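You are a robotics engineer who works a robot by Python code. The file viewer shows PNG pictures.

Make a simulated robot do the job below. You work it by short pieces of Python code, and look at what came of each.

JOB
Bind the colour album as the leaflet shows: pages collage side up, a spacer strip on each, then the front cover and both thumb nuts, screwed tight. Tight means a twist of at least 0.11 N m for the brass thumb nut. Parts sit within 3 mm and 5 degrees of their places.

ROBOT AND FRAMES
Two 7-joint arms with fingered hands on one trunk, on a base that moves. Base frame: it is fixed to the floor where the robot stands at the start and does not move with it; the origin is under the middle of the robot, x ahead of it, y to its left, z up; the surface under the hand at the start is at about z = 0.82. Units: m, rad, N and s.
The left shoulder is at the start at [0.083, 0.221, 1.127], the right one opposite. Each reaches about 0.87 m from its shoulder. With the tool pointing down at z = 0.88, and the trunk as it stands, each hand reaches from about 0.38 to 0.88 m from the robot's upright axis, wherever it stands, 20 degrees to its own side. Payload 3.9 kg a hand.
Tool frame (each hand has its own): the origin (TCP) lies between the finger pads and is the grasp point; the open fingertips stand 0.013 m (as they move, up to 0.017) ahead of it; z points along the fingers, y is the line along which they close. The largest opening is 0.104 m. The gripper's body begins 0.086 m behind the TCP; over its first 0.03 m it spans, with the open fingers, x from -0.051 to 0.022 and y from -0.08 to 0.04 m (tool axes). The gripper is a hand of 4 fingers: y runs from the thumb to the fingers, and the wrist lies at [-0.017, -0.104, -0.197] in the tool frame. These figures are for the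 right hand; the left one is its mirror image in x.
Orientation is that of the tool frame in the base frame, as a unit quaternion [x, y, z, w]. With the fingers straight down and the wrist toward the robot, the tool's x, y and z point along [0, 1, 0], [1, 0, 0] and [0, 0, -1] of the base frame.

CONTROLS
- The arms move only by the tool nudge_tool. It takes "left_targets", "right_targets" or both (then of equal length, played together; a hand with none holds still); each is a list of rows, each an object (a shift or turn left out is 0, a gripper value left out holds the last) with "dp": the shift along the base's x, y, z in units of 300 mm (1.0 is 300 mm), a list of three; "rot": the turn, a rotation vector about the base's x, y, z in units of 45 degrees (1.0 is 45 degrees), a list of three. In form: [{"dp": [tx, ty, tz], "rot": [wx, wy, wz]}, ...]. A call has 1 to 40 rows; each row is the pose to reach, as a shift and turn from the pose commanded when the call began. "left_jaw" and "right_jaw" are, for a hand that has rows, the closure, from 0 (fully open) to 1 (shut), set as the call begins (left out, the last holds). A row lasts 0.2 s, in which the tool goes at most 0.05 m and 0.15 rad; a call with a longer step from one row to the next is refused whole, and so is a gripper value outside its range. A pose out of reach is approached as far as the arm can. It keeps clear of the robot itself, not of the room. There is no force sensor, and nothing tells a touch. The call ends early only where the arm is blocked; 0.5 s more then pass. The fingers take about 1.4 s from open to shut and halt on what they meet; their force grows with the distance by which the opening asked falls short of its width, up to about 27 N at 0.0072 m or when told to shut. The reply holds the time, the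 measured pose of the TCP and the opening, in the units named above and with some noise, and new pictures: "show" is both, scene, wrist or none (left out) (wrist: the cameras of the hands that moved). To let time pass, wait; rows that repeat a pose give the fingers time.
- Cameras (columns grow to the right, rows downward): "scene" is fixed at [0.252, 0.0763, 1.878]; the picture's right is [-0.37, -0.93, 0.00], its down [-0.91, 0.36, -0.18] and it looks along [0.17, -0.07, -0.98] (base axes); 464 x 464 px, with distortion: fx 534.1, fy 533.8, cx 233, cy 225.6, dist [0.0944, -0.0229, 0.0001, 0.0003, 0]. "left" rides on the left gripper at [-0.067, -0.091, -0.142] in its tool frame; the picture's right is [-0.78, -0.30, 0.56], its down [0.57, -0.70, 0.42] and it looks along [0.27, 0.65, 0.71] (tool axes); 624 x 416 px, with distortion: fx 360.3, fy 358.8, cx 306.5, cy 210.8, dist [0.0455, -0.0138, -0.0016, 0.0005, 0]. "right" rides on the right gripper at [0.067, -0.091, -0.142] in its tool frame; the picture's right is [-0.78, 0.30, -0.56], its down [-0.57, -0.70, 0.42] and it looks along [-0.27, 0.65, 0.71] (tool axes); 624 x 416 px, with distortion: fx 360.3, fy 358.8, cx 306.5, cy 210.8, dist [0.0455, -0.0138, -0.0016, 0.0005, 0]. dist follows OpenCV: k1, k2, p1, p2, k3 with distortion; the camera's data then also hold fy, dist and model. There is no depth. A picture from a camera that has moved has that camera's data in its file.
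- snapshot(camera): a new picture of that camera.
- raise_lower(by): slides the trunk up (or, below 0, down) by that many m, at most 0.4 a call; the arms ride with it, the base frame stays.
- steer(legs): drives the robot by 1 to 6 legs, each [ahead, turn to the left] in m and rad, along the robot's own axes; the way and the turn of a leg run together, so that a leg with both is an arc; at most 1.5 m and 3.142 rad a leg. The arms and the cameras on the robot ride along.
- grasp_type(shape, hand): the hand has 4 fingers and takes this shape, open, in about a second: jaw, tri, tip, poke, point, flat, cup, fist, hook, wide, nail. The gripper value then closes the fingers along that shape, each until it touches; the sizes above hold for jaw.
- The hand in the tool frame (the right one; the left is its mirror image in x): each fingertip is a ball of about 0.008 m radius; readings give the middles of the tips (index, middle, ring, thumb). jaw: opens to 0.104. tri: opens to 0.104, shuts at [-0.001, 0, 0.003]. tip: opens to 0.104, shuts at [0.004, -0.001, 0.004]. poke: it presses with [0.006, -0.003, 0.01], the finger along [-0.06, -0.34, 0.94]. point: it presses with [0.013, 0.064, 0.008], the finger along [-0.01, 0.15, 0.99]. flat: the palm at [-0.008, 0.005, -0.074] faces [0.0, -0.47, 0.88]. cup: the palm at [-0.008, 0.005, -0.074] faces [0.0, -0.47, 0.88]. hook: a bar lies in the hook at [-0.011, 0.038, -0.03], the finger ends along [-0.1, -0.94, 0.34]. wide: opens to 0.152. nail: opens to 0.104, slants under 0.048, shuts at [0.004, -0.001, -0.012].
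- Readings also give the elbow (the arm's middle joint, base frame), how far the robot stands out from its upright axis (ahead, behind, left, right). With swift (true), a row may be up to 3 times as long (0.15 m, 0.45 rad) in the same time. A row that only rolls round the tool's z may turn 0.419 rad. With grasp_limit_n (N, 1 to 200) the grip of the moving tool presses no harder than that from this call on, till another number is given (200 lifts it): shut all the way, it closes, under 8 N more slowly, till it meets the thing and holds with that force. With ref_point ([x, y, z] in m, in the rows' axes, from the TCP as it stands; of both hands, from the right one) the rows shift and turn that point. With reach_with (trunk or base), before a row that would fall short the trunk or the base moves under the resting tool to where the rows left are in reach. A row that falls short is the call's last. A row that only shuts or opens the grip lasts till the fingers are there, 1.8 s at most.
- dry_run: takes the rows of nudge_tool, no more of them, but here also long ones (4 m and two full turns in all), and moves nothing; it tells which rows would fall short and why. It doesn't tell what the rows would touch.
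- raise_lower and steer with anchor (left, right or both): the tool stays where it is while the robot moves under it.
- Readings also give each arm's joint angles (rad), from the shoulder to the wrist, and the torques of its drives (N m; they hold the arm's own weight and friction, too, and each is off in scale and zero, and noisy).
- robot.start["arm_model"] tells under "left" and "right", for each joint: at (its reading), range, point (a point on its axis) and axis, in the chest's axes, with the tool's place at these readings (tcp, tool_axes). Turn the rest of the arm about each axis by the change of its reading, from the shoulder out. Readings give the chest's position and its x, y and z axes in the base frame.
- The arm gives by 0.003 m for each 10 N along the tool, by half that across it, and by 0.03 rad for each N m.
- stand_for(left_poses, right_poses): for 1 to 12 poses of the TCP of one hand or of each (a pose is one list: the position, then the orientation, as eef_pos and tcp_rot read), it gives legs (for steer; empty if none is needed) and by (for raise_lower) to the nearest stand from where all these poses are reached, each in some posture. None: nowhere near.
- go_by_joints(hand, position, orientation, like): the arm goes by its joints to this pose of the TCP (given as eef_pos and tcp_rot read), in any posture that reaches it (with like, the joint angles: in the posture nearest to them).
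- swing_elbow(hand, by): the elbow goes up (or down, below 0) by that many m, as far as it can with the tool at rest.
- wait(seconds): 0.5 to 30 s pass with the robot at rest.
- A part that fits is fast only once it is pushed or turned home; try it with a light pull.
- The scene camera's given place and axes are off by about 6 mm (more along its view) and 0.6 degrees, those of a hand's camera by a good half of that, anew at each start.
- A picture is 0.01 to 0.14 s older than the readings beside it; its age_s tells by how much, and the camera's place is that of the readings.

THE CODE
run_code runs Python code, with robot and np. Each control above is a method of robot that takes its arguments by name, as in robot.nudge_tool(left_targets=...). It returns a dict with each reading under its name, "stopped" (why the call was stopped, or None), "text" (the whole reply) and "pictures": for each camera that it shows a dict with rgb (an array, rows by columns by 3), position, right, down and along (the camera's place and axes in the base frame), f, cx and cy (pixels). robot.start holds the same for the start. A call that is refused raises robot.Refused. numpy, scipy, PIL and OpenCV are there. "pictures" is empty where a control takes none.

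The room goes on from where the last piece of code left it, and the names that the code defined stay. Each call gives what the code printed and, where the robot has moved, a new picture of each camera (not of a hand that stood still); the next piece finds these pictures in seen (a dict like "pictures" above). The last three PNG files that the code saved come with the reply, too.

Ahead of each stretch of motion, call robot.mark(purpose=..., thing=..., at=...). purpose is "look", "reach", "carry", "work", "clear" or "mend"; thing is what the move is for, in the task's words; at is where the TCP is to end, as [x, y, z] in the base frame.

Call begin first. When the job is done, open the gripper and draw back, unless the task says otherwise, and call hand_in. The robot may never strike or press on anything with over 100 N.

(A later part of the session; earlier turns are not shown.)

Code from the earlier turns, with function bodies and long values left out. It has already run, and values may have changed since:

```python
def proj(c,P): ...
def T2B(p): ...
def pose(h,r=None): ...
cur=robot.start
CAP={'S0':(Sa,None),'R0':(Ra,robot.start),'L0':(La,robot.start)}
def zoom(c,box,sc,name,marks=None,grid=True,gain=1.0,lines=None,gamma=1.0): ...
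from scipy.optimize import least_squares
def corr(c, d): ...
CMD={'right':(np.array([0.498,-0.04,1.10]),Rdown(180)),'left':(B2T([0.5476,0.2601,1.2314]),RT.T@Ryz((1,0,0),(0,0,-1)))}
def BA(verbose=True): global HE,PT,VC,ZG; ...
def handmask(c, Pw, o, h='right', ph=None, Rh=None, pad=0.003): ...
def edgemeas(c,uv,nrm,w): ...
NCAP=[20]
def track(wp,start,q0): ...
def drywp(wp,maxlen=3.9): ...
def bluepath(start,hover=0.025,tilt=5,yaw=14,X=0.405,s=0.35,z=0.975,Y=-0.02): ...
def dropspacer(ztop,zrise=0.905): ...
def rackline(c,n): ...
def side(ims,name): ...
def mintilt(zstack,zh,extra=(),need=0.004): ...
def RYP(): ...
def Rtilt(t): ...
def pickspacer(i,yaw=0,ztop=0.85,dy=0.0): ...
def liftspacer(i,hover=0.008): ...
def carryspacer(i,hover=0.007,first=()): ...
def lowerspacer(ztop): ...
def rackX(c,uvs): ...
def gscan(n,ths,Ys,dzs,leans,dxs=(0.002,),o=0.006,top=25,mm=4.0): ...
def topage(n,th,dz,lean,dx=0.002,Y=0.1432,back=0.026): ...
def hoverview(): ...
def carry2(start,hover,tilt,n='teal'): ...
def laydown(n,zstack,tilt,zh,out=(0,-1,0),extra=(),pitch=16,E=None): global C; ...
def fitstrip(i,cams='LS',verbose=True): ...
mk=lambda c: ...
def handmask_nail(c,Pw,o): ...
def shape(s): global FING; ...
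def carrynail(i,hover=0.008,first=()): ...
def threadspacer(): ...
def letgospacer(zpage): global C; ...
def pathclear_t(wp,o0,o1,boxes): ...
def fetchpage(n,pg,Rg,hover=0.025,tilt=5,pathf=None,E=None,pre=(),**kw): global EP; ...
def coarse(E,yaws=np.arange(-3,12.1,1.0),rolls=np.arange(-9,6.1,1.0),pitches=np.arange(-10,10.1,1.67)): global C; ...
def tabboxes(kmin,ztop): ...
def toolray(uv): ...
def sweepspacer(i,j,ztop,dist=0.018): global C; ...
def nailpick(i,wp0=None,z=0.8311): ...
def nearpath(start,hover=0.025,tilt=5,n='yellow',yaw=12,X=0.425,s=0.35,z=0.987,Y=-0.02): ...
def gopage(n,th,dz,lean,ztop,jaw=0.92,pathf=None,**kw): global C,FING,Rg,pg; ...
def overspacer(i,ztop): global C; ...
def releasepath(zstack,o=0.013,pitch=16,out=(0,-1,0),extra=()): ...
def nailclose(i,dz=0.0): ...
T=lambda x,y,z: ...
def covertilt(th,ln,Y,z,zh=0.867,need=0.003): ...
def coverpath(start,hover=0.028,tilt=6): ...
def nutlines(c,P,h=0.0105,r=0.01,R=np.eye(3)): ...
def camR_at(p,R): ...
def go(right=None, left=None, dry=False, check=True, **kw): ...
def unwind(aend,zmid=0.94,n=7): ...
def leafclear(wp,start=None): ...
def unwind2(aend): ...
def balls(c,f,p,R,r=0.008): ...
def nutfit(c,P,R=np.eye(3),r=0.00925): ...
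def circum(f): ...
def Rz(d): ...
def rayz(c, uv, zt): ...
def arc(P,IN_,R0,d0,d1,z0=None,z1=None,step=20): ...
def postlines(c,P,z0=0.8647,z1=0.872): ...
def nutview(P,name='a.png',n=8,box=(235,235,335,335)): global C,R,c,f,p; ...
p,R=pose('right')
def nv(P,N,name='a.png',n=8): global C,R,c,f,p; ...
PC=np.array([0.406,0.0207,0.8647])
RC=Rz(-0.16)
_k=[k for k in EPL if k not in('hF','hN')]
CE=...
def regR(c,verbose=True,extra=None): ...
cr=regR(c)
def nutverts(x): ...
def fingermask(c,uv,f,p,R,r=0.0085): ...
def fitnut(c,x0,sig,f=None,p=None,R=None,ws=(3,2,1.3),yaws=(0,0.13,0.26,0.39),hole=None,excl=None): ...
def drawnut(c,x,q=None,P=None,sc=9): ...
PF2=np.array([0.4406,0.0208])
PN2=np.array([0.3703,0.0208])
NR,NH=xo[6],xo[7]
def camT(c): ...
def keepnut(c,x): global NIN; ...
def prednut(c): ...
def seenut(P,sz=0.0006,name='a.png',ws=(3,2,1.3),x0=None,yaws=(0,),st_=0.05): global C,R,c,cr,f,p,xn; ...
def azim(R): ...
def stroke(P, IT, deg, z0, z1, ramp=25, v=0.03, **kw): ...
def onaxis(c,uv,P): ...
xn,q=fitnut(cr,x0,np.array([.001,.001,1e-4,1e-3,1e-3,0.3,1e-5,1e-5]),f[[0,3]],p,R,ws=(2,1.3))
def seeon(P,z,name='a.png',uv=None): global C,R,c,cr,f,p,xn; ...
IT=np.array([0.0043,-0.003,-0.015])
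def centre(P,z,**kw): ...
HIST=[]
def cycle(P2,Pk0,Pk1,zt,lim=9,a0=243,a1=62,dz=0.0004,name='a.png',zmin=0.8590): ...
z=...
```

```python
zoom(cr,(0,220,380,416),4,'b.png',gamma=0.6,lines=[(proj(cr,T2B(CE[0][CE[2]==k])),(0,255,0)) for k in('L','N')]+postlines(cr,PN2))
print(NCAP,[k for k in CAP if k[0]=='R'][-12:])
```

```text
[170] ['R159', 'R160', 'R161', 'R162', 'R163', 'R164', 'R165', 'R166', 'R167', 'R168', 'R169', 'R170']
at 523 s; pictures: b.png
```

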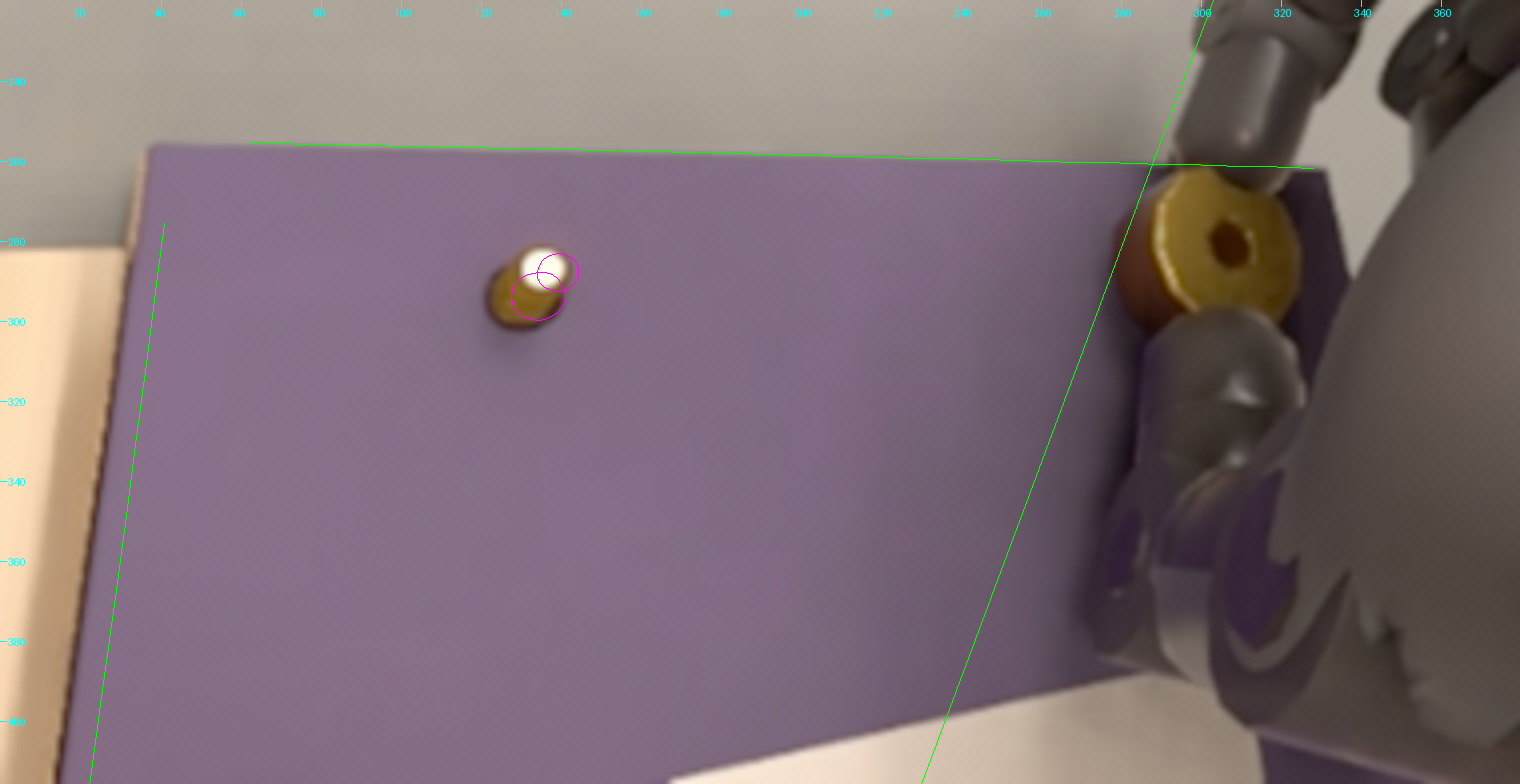

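```python
_Fc=PC+np.c_[np.full(8,0.063),np.linspace(0.0125,0.003,8),np.zeros(8)]@RC.T
CE2=(np.vstack([CE[0],_Fc]),np.vstack([CE[1],np.tile([0,1.,0],(8,1))]),np.r_[CE[2],['c']*8])
def regR(c,verbose=True,ph=None,Rh=None,fc=None):
    Pw,T_,lab=CE2;x=np.zeros(6)
    if ph is None: ph,Rh=pose('right')
    if fc is None: fc=45<azim(Rh)<70 and abs(ph[0]-0.44)<0.02
    for w in (9,4,2.5,1.5):
        c2=corr(c,x);uv=proj(c2,T2B(Pw));t=proj(c2,T2B(Pw+1e-4*T_))-uv;t/=np.linalg.norm(t,axis=1)[:,None];nr=np.c_[t[:,1],-t[:,0]]
        off,ok,b=edgemeas(c2,uv,nr,w);m=handmask(c2,Pw,0.005,ph=ph,Rh=Rh)
        if fc and w<5: m[lab=='c']=False
        ok&=(b>5)&~m;ok&=(T2B(Pw)-c2['position'])@c2['along']>0.05;q=uv+nr*off[:,None]
        sg=np.where(np.char.startswith(lab,'l')|(lab=='c'),0.25,0.7)[ok]*max(1,w/1.5)
        def res(x):
            e=((proj(corr(c,x),T2B(Pw[ok]))-q[ok])*nr[ok]).sum(1)/sg
            return np.r_[np.sign(e)*np.sqrt(np.log1p(e*e)+1e-18),x/np.array([.001]*3+[.002]*3)*1.2]
        x=least_squares(res,x,x_scale=1e-3).x
    out=corr(c,x);e=((proj(out,T2B(Pw[ok]))-q[ok])*nr[ok]).sum(1);l=lab[ok]
    if verbose: print('  reg',np.round(x*1e3,1),' '.join('%s:%d %.2f'%(n,(l==n).sum(),np.median(e[l==n])) for n in _k+['c'] if (l==n).sum()>1))
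    return out
ims=[]
for k in (163,165,166,167,168,169,170):
    c_,r_=CAP['R%d'%k];c_=corr(c_,HE['R']);p_,R_=pose('right',r_);print(k,r_['t'],round(azim(R_),1))
    cr_=regR(c_,ph=p_,Rh=R_);f_=np.array(r_['right_fingertips'])
    x_,q_=fitnut(cr_,np.r_[PF2,0.8778,0,0,0,NR,NH],np.array([.0006,.0006,.002,1e-3,1e-3,0.3,1e-5,1e-5]),f_[[0,3]],p_,R_,ws=(3,2,1.3))
    print('   on axis',onaxis(cr_,proj(cr_,T2B(x_[None,:3]))[0],PF2));ims.append(drawnut(cr_,x_,q_,sc=7))
xn=x_;cr=cr_
side(ims[-3:],'a.png')
```

```text
163 463.8 63.1
  reg [ 0.5  0.7 -2.  -2.3  3.4  1.7] L:22 -0.35 N:8 0.20 lL:16 -0.00 lF:2 -0.61 c:6 -0.27
  nut top [0.4398 0.0203 0.8802] tilt [0. 0.] yaw 3.1 r,h [9.93 9.81] n 25 sd 0.26 px [312.4 282.1]
   on axis (np.float64(0.8790726994248598), array([ 0. , -0.1]))
165 477.6 64.7
  reg [-0.1 -0.2 -1.3 -1.6  2.7  0.8] L:22 -0.45 N:9 0.29 lL:16 0.09 c:6 -0.25
  nut top [0.4398 0.0203 0.8798] tilt [-0.  0.] yaw 12.8 r,h [9.93 9.81] n 29 sd 0.19 px [311.1 283.1]
   on axis (np.float64(0.8786878594275935), array([ 0., -0.]))
166 478.6 64.8
  reg [-1.7  0.9  0.3 -0.3  0.9 -0.5] L:23 -0.26 N:9 0.17 lL:16 0.05 lF:2 -0.27 c:7 -0.12
  nut top [0.4402 0.0201 0.8794] tilt [0. 0.] yaw 11.3 r,h [9.93 9.81] n 25 sd 0.21 px [309.2 283. ]
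   on axis (np.float64(0.8786247808799797), array([ 0.2, -0.4]))
167 479.4 64.8
  reg [-2.5  1.   1.6 -1.5 -0.5 -1.3] L:23 -0.45 N:9 0.32 R:2 0.97 lL:16 0.05 lF:2 0.24 c:7 -0.06
  nut top [0.4403 0.0201 0.8793] tilt [0. 0.] yaw 9.4 r,h [9.93 9.81] n 29 sd 0.22 px [308.7 283.3]
   on axis (np.float64(0.8785818262323364), array([ 0.2, -0.4]))
168 494.3 61.9
  reg [ 1.1  0.4 -1.  -1.8  3.9  1.1] L:22 -0.44 N:8 0.23 lL:15 0.15 lF:2 -0.86 c:8 -0.10
  nut top [0.4399 0.0205 0.8793] tilt [-0.  0.] yaw 10.6 r,h [9.93 9.81] n 26 sd 0.16 px [306.9 280.1]
   on axis (np.float64(0.8783917561965088), array([-0.,  0.]))
169 508.6 55.1
  reg [ 1.3  1.5  0.7 -2.2 -1.1  1.7] L:23 0.75 N:7 -0.71 lL:10 -0.18 c:8 0.10
  nut top [0.4412 0.0204 0.8779] tilt [-0.  0.] yaw 26.1 r,h [9.93 9.81] n 28 sd 0.13 px [309.5 280.9]
   on axis (np.float64(0.8785166289855846), array([ 0.2, -0.6]))
170 523.5 57.0
  reg [ 2.5  0.6 -0.6 -1.2  3.6  0.5] L:23 -0.22 N:7 0.14 lL:12 0.04 c:8 -0.07
  nut top [0.4399 0.0202 0.8786] tilt [-0. -0.] yaw 27.2 r,h [9.93 9.81] n 28 sd 0.16 px [307.2 280.8]
   on axis (np.float64(0.8776385204551989), array([ 0.1, -0.3]))
at 523 s; pictures: a.png
```

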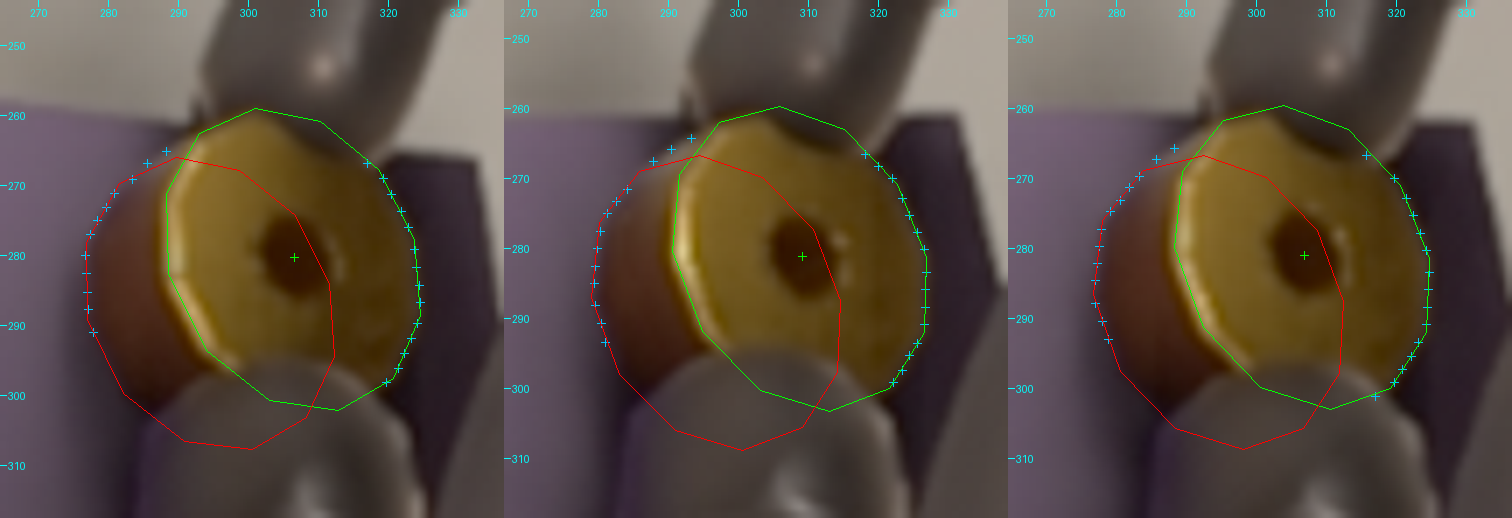

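```python
y0=np.degrees(xn[5])
go(right=stroke((0.4410,0.0196),IT,-12,0.8760,0.8760,ramp=12))
it=seeon(PF2,0.8776);print('yaw change',(np.degrees(xn[5])-y0+15)%30-15,onaxis(cr,proj(cr,T2B(xn[None,:3]))[0],PF2))
```

```text
right 3 rows t 524.5 at [0.4456 0.0206 0.8625] err mm [-0.8  1.7  1.4] mrad [2. 0. 4.] open 0.0123 q [-0.18  0.45 -0.23  2.08 -2.65  1.11  3.  ] elbow [ 0.14 -0.32  1.01]
  reg [ 0.6  1.1  0.8 -3.1 -0.1  2. ] L:23 0.15 N:4 -0.41 lL:5 -0.11 c:8 0.07
  a 45.2 tips [[8.6, 10.9, -11.5], [-10.7, -3.0, -57.3], [1.3, -17.7, -12.3]] open 0.0123 tq [4.5, 3.3, 1.41, 4.55, 1.46, -0.13, 0.01]
  nut top [0.4408 0.0205 0.8778] tilt [-0. -0.] yaw 19.7 r,h [9.93 9.81] n 24 sd 0.25 px [306.5 279.2]
  nut top in tool mm [  4.7  -2.9 -16. ]  axis in command terms [0.4407 0.0199 0.877 ]
yaw change -7.58742426026847 (np.float64(0.8779843488050549), array([ 0.1, -0.3]))
at 524 s; pictures: scene, right, a.png
```

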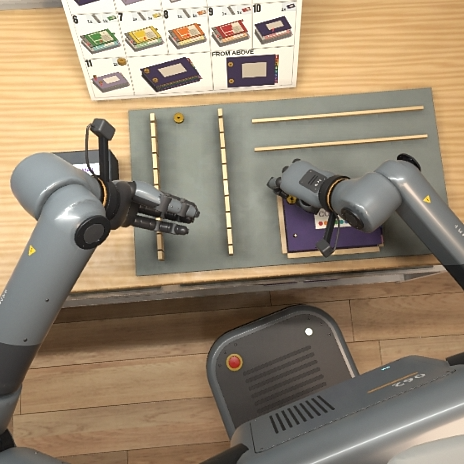

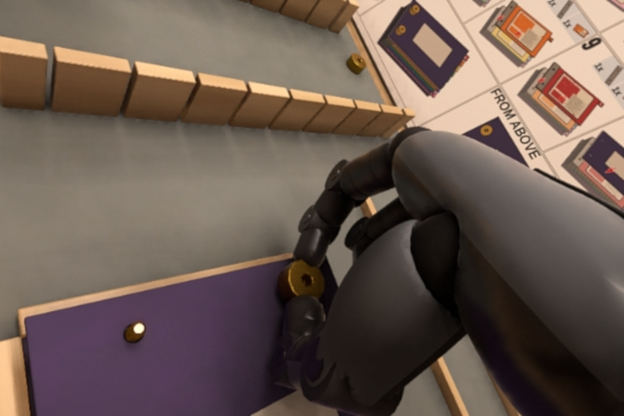

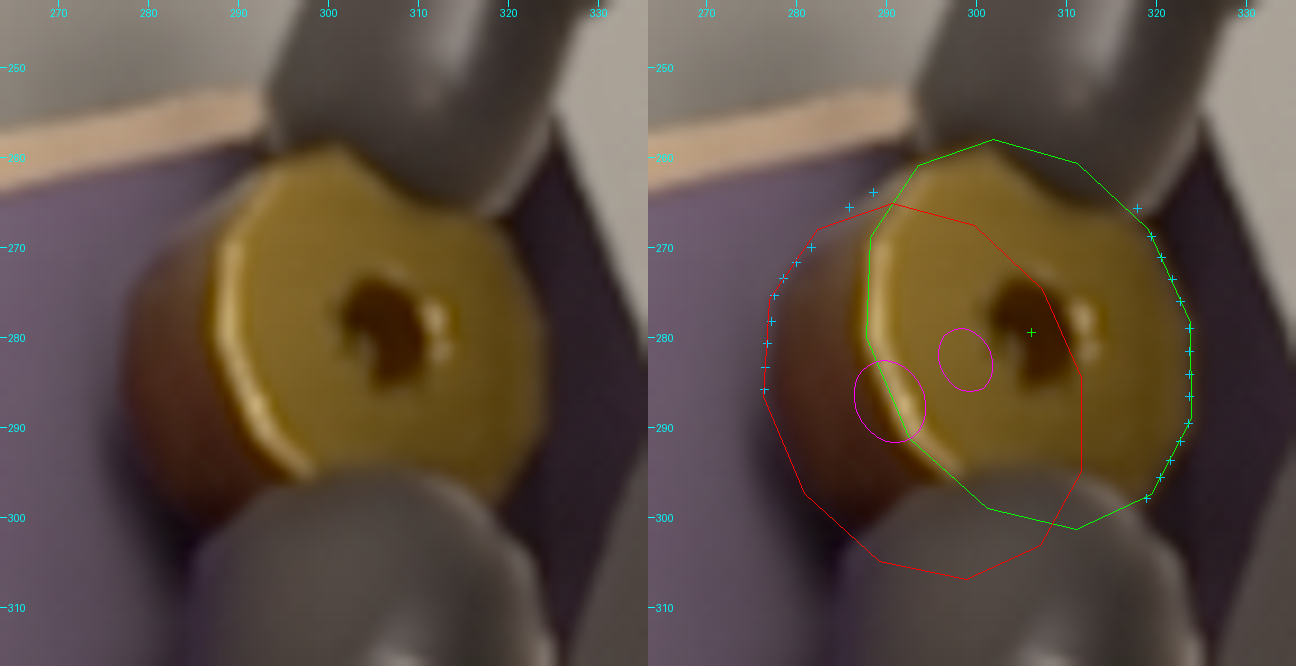

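```python
def onecycle(P2,Pk0,Pk1,z,k,**kw):
    a0,a1=((253,58),(238,73))[k%2];return cycle(P2,Pk0,Pk1,z,a0=a0,a1=a1,**kw)
import functools
_regR=regR
def regR(c,verbose=True,ph=None,Rh=None,fc=None):
    if ph is None: ph,Rh=pose('right')
    return _regR(c,verbose,ph,Rh,(45<azim(Rh)<76 and abs(ph[0]-0.44)<0.02) if fc is None else fc)
zt=0.8770
for k in range(2):
    z=onecycle(PF2,(0.4405,0.0212),(0.4410,0.0196),zt,k,name='ab'[k]+'.png');zt-=0.00035
    if abs(HIST[-1][2])>7: break
```

```text
grip [[8.3, 12.0, -11.4], [0.7, -18.5, -13.0]] [0.4354 0.0212 0.8617]
right 27 rows t 539.7 at [0.445  0.0221 0.8628] err mm [-1.4  2.   1.9] mrad [3. 2. 1.] open 0.013 q [ 0.02  0.8  -0.43  2.   -2.34  0.94  3.  ] elbow [ 0.22 -0.37  1.06]
  reg [ 1.1  1.8 -0.9 -2.  -0.4  1.4] L:23 0.28 N:9 -0.17 lL:13 -0.05 c:8 0.07
  a 58.0 tips [[7.3, 10.4, -11.5], [-10.4, -2.9, -57.2], [1.2, -18.3, -12.9]] open 0.013 tq [6.93, 6.52, 4.8, 3.38, 0.7, -0.68, -0.03]
  nut top [0.4408 0.0201 0.8774] tilt [-0. -0.] yaw 21.3 r,h [9.93 9.81] n 29 sd 0.2 px [309.5 282.6]
  nut top in tool mm [  4.2  -2.1 -14.2]  axis in command terms [0.4416 0.0203 0.875 ]
  top on axis 0.8773 [ 0.3 -0.7] lag mod 30: -13.4
at 540 s; pictures: scene, right, a.png
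```

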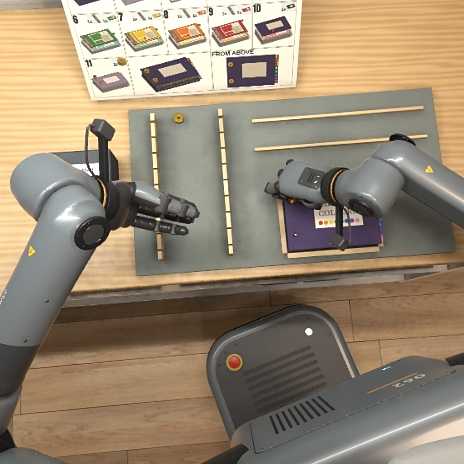

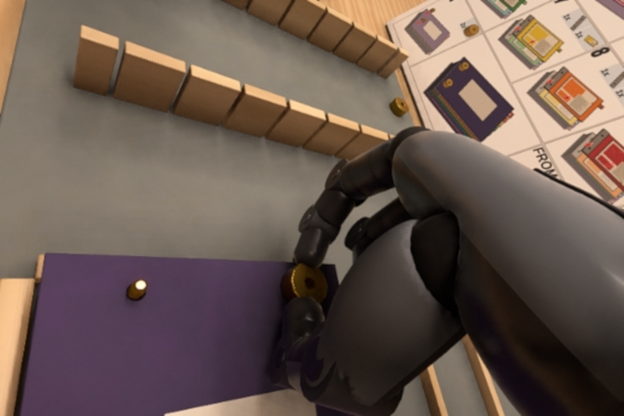

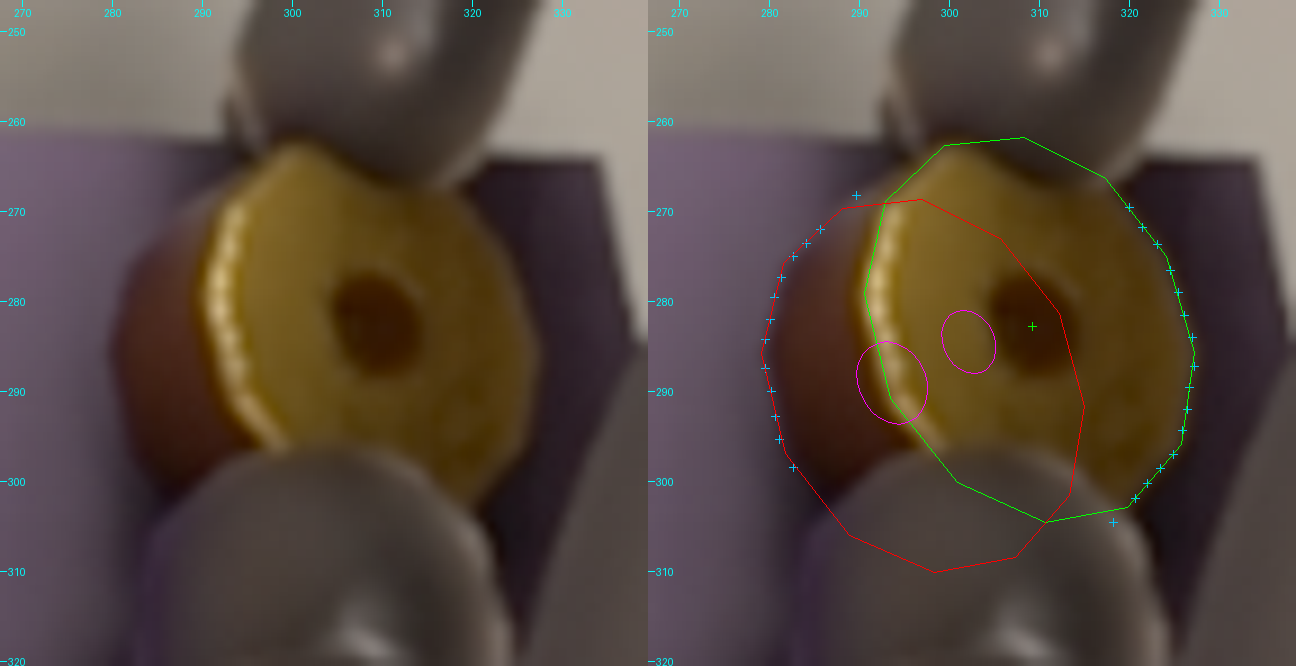

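```python
back=stroke((0.4412,0.0203),IT,153-58,0.8762,0.8762,ramp=40)
go(right=[(CMD['right'][0]+[0,0,0.0006],None,0.0004)]+back,right_jaw=0.69)
it=seeon(PF2,0.8772);print(onaxis(cr,proj(cr,T2B(xn[None,:3]))[0],PF2))
zoom(cr,(180,200,360,340),7,'b.png',gamma=0.6)
```

```text
right 15 rows t 544.0 at [0.4402 0.0265 0.8614] err mm [0.  0.8 0.1] mrad [ 1.  3. -0.] open 0.0331 q [ 0.55  0.67 -0.74  1.37 -1.62  1.61  1.29] elbow [ 0.34 -0.28  1.09]
  reg [-0.5 -1.3 -1.1  0.9  0.1  1.7] L:11 0.14 F:16 -0.24 N:25 -0.06 lL:16 0.01 lF:12 0.08 lN:14 0.05
  a 153.0 tips [[9.2, 23.4, -12.1], [-10.9, -3.5, -45.9], [1.2, -24.8, -12.6]] open 0.0331 tq [11.99, 6.65, 4.87, 2.42, 1.72, 0.47, -0.03]
  nut top [0.4406 0.0204 0.8764] tilt [-0.  0.] yaw 21.2 r,h [9.93 9.81] n 53 sd 0.3 px [307.7 280.4]
  nut top in tool mm [  3.8  -2.7 -14. ]  axis in command terms [0.4411 0.0209 0.8752]
(np.float64(0.8760354987938436), array([-0.2, -0.1]))
at 544 s; pictures: scene, right, a.png, b.png
```

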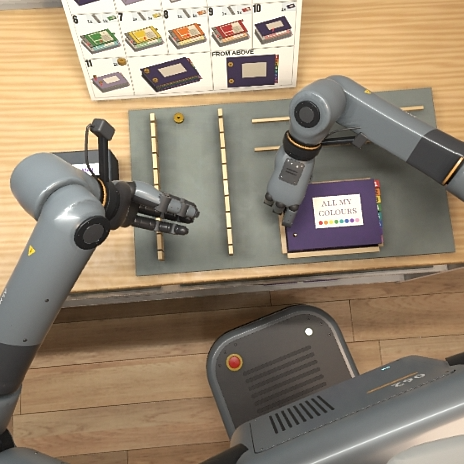

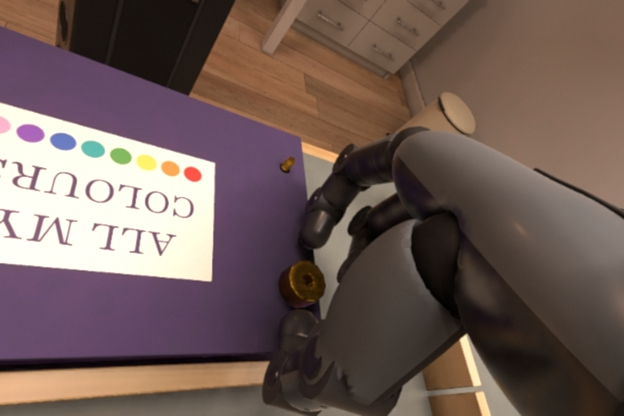

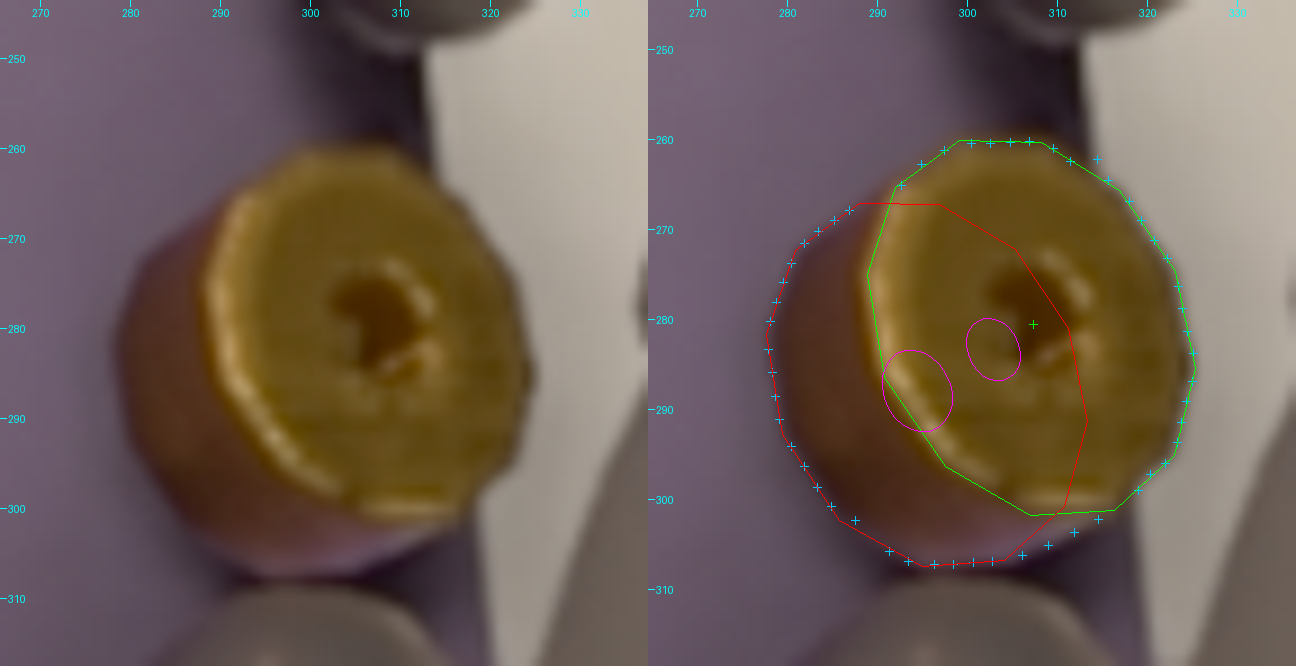

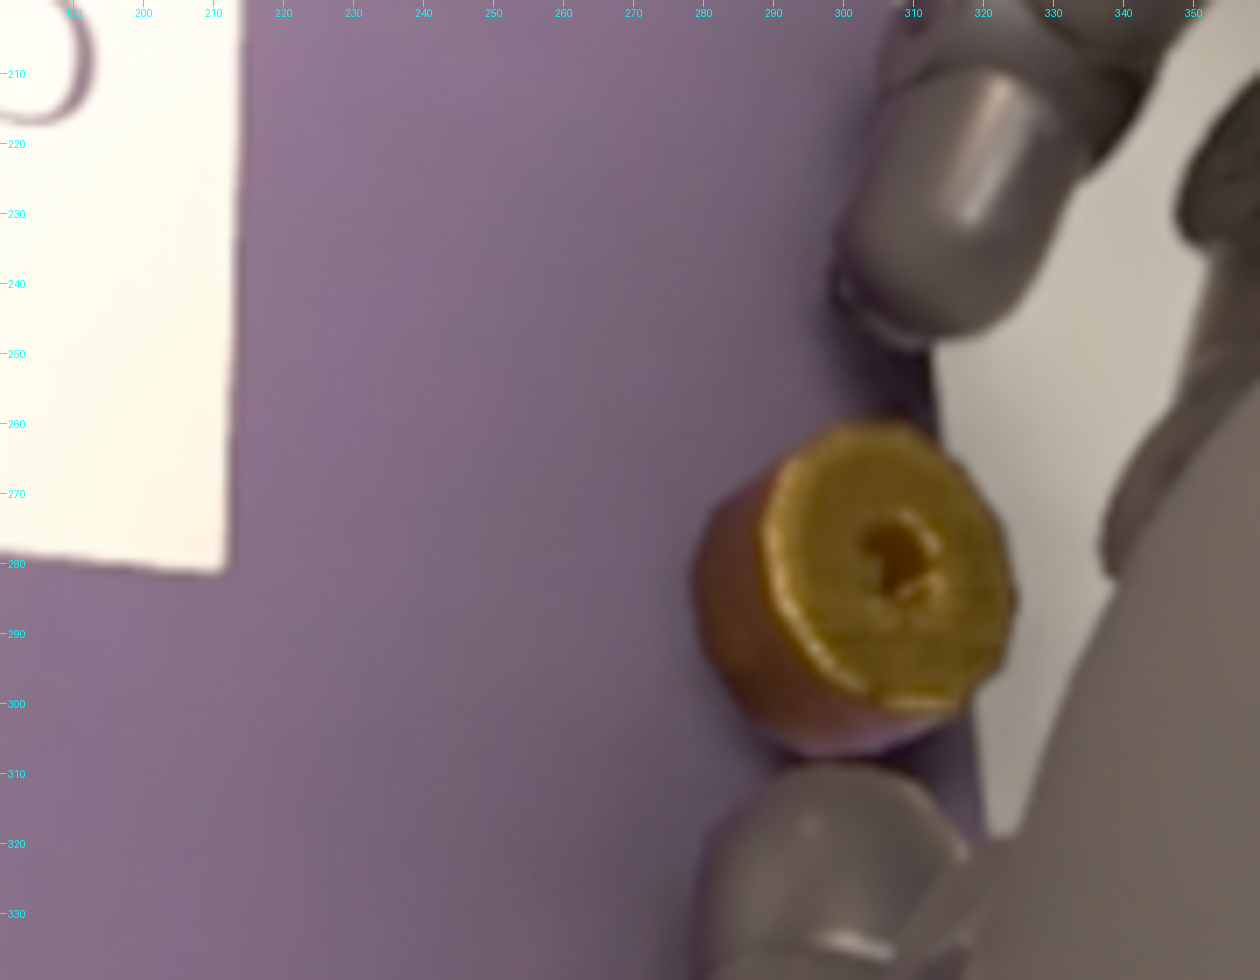

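```python
centre((0.4412,0.0205),0.8745,right_jaw=1.0,grasp_limit_n=16,hold=2)
it=seeon(PF2,0.8762,'a.png');y0=np.degrees(xn[5])
go(right=stroke((0.4412,0.0203),IT,-14,0.8745,0.8745,ramp=14))
it=seeon(PF2,0.8762,'b.png');print('yaw change',(np.degrees(xn[5])-y0+20)%30-20)
```

```text
right 4 rows t 546.3 at [0.4386 0.0271 0.8612] err mm [-1.6  1.3  1.6] mrad [-1.  2. -4.] open 0.0123 q [ 0.55  0.67 -0.74  1.37 -1.62  1.6   1.3 ] elbow [ 0.34 -0.28  1.09]
  reg [-1.4 -1.3 -1.6  0.8 -1.1  1.8] L:12 0.07 F:16 -0.44 N:25 -0.07 lL:16 -0.01 lF:12 0.20 lN:14 0.07
  a 152.8 tips [[8.1, 11.1, -11.8], [-10.7, -2.9, -57.2], [-0.4, -17.9, -12.6]] open 0.0123 tq [12.07, 6.36, 4.56, 2.17, 1.44, 0.13, -0.1]
  nut top [0.4406 0.0205 0.8765] tilt [0. 0.] yaw 21.3 r,h [9.93 9.81] n 31 sd 0.11 px [308.3 281.8]
  nut top in tool mm [  2.8  -3.9 -14.5]  axis in command terms [0.4427 0.0214 0.874 ]
right 3 rows t 547.3 at [0.4406 0.0272 0.8622] err mm [-0.9  1.5  2.6] mrad [2. 4. 2.] open 0.0122 q [ 0.46  0.69 -0.66  1.44 -1.64  1.5   1.47] elbow [ 0.32 -0.3   1.08]
  reg [-0.6 -0.  -1.6  0.2 -0.9  1.3] L:16 -0.01 F:10 -0.32 N:20 0.00 lL:16 -0.00 lF:11 0.07 lN:11 0.05
  a 139.1 tips [[8.1, 11.1, -11.8], [-11.1, -1.6, -57.3], [-0.4, -17.9, -12.6]] open 0.0122 tq [10.51, 6.88, 4.53, 2.51, 1.35, -0.39, -0.09]
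  nut top [0.4406 0.0203 0.8769] tilt [0. 0.] yaw 10.8 r,h [9.93 9.81] n 32 sd 0.39 px [308.9 282. ]
  nut top in tool mm [  4.4  -3.  -13.9]  axis in command terms [0.4411 0.0202 0.8734]
yaw change -10.500507114459786
at 547 s; pictures: scene, right, a.png, b.png
```

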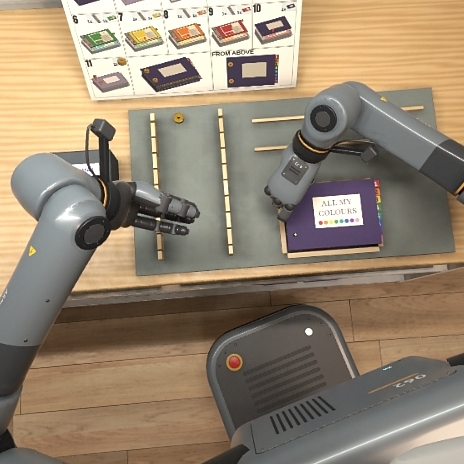

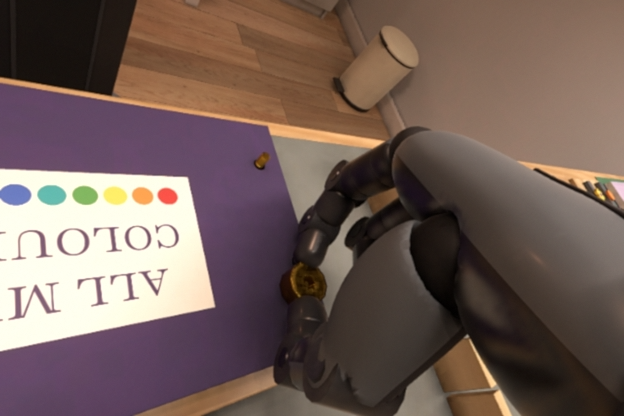

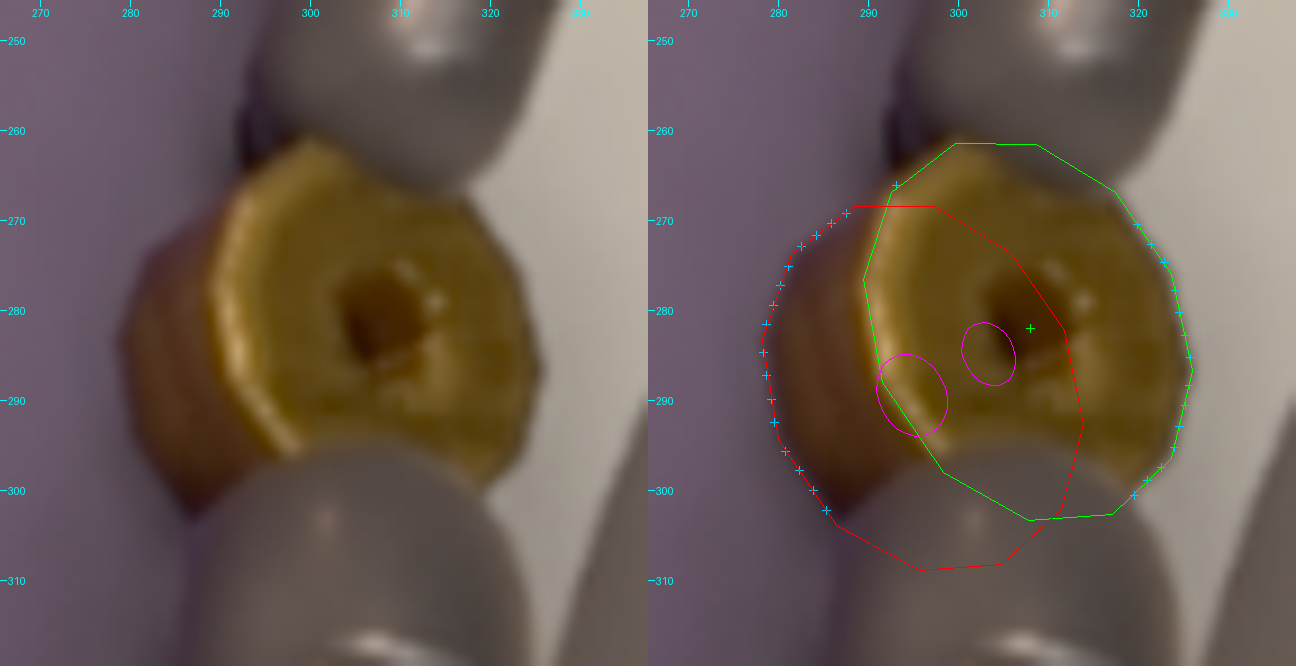

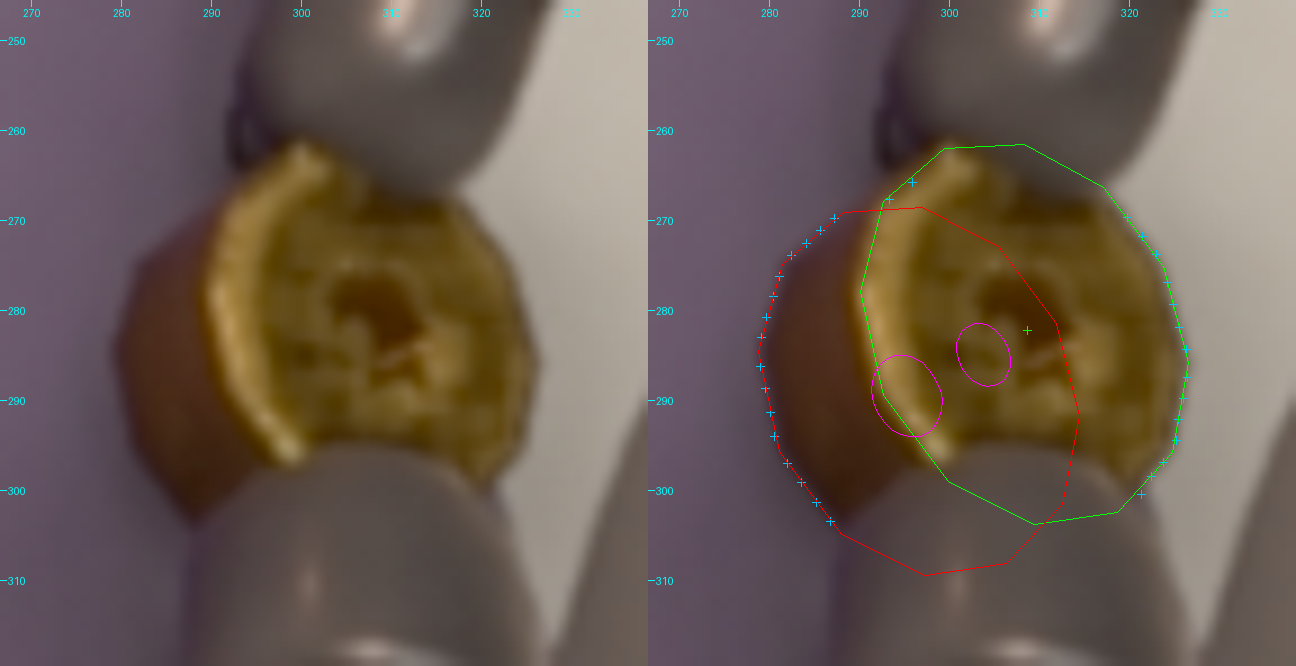

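```python
def turn(P2,Pk,deg,zc,zt,name='a.png',**kw):
    y0=np.degrees(xn[5]);a0=azim(pose('right')[1])
    go(right=stroke(Pk,IT,deg,zc,zc,ramp=min(40,abs(deg))),**kw)
    it=seeon(P2,zt,name);da=(azim(R)-a0-deg+180)%360-180+deg
    lag=(np.degrees(xn[5])-(y0+da)+8)%30-8;z=onaxis(cr,proj(cr,T2B(xn[None,:3]))[0],P2)
    print('  hand %.1f lag mod 30 %.1f'%(da,lag),'top',z);return lag
turn(PF2,(0.4410,0.0200),-37,0.8748,0.8765,'a.png')
turn(PF2,(0.4410,0.0197),-44,0.8748,0.8768,'b.png')
```

```text
right 6 rows t 548.8 at [0.4442 0.0258 0.8603] err mm [-0.3  1.7  0.4] mrad [ 6. -4.  3.] open 0.0121 q [ 0.23  0.78 -0.53  1.69 -1.76  1.13  2.02] elbow [ 0.27 -0.35  1.07]
  reg [ 0.2  0.1 -1.5 -1.5  0.8 -0.4] L:20 0.02 N:12 -0.11 lL:16 -0.02 lF:3 1.13 lN:8 0.01
  a 102.2 tips [[8.1, 11.1, -11.8], [-11.1, -1.6, -57.3], [-0.4, -17.9, -12.6]] open 0.0121 tq [8.79, 8.26, 4.95, 3.32, 1.53, -0.26, 0.05]
  nut top [0.4403 0.0205 0.8763] tilt [ 0. -0.] yaw 2.0 r,h [9.93 9.81] n 31 sd 0.22 px [308.7 282.2]
  nut top in tool mm [  4.8  -3.  -14.9]  axis in command terms [0.4405 0.02   0.8747]
  hand -37.0 lag mod 30 -1.8 top (np.float64(0.8757448924374891), array([-0.2,  0.1]))
right 7 rows t 550.8 at [0.4469 0.0224 0.861 ] err mm [0.5 2.1 1.1] mrad [ 5. -2. -4.] open 0.0123 q [-0.04  0.69 -0.35  1.99 -2.37  1.    2.91] elbow [ 0.2  -0.36  1.04]
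  reg [ 1.6  2.3 -0.3 -2.3 -0.3  1.2] L:23 0.23 N:8 -0.20 lL:13 -0.05 c:8 0.05
  a 57.8 tips [[8.1, 11.1, -11.8], [-11.1, -1.6, -57.3], [0.8, -17.8, -12.8]] open 0.0123 tq [5.01, 6.96, 3.53, 2.69, 0.62, 0.22, -0.08]
  nut top [0.4409 0.0202 0.8771] tilt [-0. -0.] yaw 15.1 r,h [9.93 9.81] n 30 sd 0.15 px [308.1 280.8]
  nut top in tool mm [  6.4  -3.3 -16. ]  axis in command terms [0.439  0.0205 0.8758]
  hand -44.4 lag mod 30 -2.5 top (np.float64(0.8771320972752593), array([ 0.3, -0.7]))
at 551 s; pictures: scene, right, a.png, b.png
```

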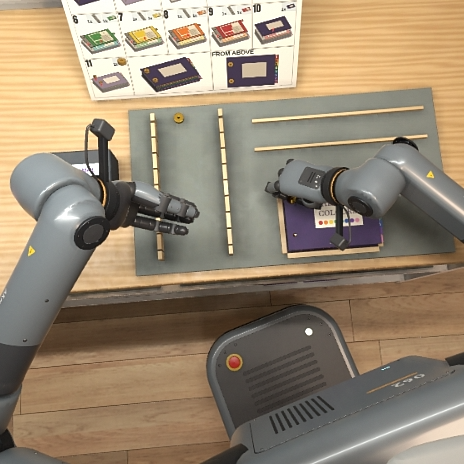

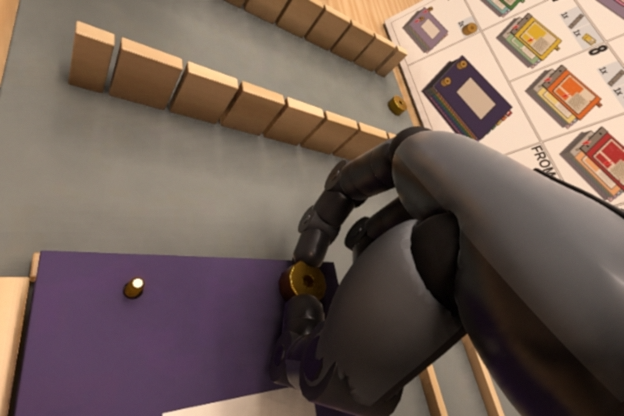

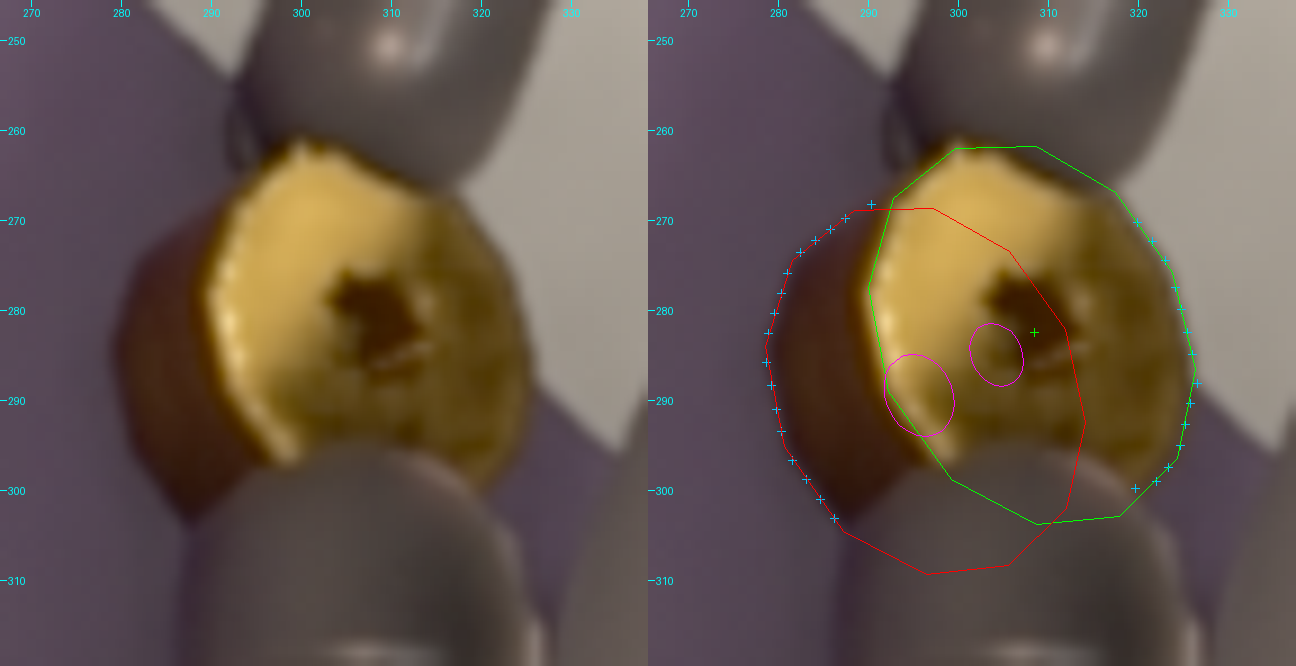

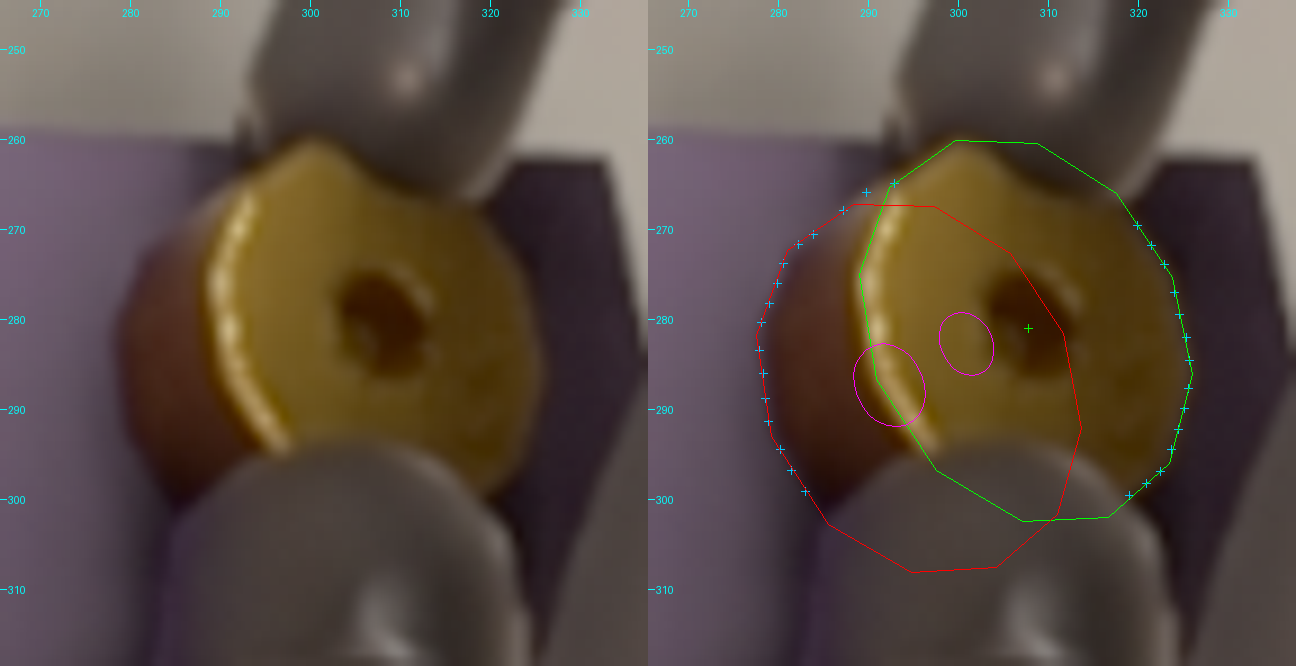

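```python
def cycle2(P2,Pk0,Pk1,zt,lim=16,a0=250,steps=(-195,),zc=0.8746):
    a=azim(CMD['right'][1])%360
    back=stroke(Pk0,IT,a0-a,max(0.8764,zc),max(0.8764,zc),ramp=60,v=0.031)
    last=back[-1];back[-1]=(last[0]+[0,0,zc-max(0.8764,zc)],last[1],last[2])
    go(right=[(CMD['right'][0]+[0,0,0.0008],None,0.0005)]+back,right_jaw=0.69,quiet=True)
    go(right=[(CMD['right'][0],None,0.02)],right_jaw=1.0,grasp_limit_n=lim,quiet=True)
    seeon(P2,zt,'a.png');out=[]
    for k,d in enumerate(steps): out.append(turn(P2,Pk1,d,zc,zt,'bc'[min(k,1)]+'.png'))
    return out
print(cycle2(PF2,(0.4405,0.0212),(0.4409,0.0199),0.8760,a0=250,steps=(-105,-85)))
```

```text
reg [ 0.2 -1.7  2.  -1.6  1.   1.9] L:4 -0.47 F:20 0.06 R:30 -0.37 lR:16 0.06 lF:16 -0.03 lN:2 0.11 c:8 -0.01
  a 250.0 tips [[8.6, 11.7, -12.2], [-10.8, -2.9, -53.8], [-0.6, -17.4, -13.7]] open 0.0129 tq [13.94, 3.69, 5.31, 0.23, 1.63, 0.73, -0.11]
  nut top [0.4411 0.0199 0.8768] tilt [-0. -0.] yaw 18.1 r,h [9.93 9.81] n 18 sd 0.6 px [308.9 279.3]
  nut top in tool mm [  5.5  -2.1 -17.1]  axis in command terms [0.4413 0.0199 0.8768]
right 15 rows t 563.0 at [0.4406 0.027  0.8599] err mm [-0.   1.7  0.2] mrad [ 5.  7. -4.] open 0.012 q [ 0.82  0.91 -1.24  1.44 -1.2   1.22  1.35] elbow [ 0.38 -0.31  1.16]
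  reg [-0.  -0.7 -1.3 -0.6  0.4  2.5] L:14 0.06 F:14 -0.19 N:22 -0.19 lL:16 -0.02 lF:11 0.10 lN:12 0.11
  a 144.8 tips [[8.2, 11.1, -12.0], [-11.5, -2.3, -57.3], [0.5, -17.2, -13.5]] open 0.012 tq [13.08, 8.76, 5.67, 0.96, 1.63, 0.35, -0.03]
  nut top [0.4405 0.0204 0.8761] tilt [0. 0.] yaw 10.2 r,h [9.93 9.81] n 31 sd 0.27 px [308.8 280.1]
  nut top in tool mm [  4.7  -2.9 -15.1]  axis in command terms [0.4406 0.0197 0.8747]
  hand -105.2 lag mod 30 7.3 top (np.float64(0.875769845562797), array([-0.2, -0.1]))
right 12 rows t 566.1 at [0.4435 0.0218 0.8605] err mm [-2.7  1.2  0.8] mrad [ 8. -5. -2.] open 0.0115 q [ 0.06  0.86 -0.48  1.98 -2.28  0.89  3.  ] elbow [ 0.24 -0.38  1.07]
  reg [ 0.7  0.2 -1.1 -1.7  2.6  1.5] L:22 -0.19 N:8 0.17 lL:14 -0.00 c:8 -0.09
  a 59.9 tips [[8.2, 11.1, -12.0], [-11.5, -2.3, -57.3], [0.5, -17.2, -13.5]] open 0.0115 tq [6.95, 7.8, 4.93, 3.49, 1.33, -0.66, 0.04]
  nut top [0.4403 0.0202 0.8771] tilt [-0. -0.] yaw 17.8 r,h [9.93 9.81] n 28 sd 0.21 px [309.4 280.3]
  nut top in tool mm [  2.4  -1.9 -15.6]  axis in command terms [0.4431 0.0199 0.8752]
  hand -84.9 lag mod 30 2.5 top (np.float64(0.8765419775506992), array([ 0.2, -0.4]))
[np.float64(7.261185690116392), np.float64(2.4670871701737553)]
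at 566 s; pictures: scene, a.png, b.png, c.png
```

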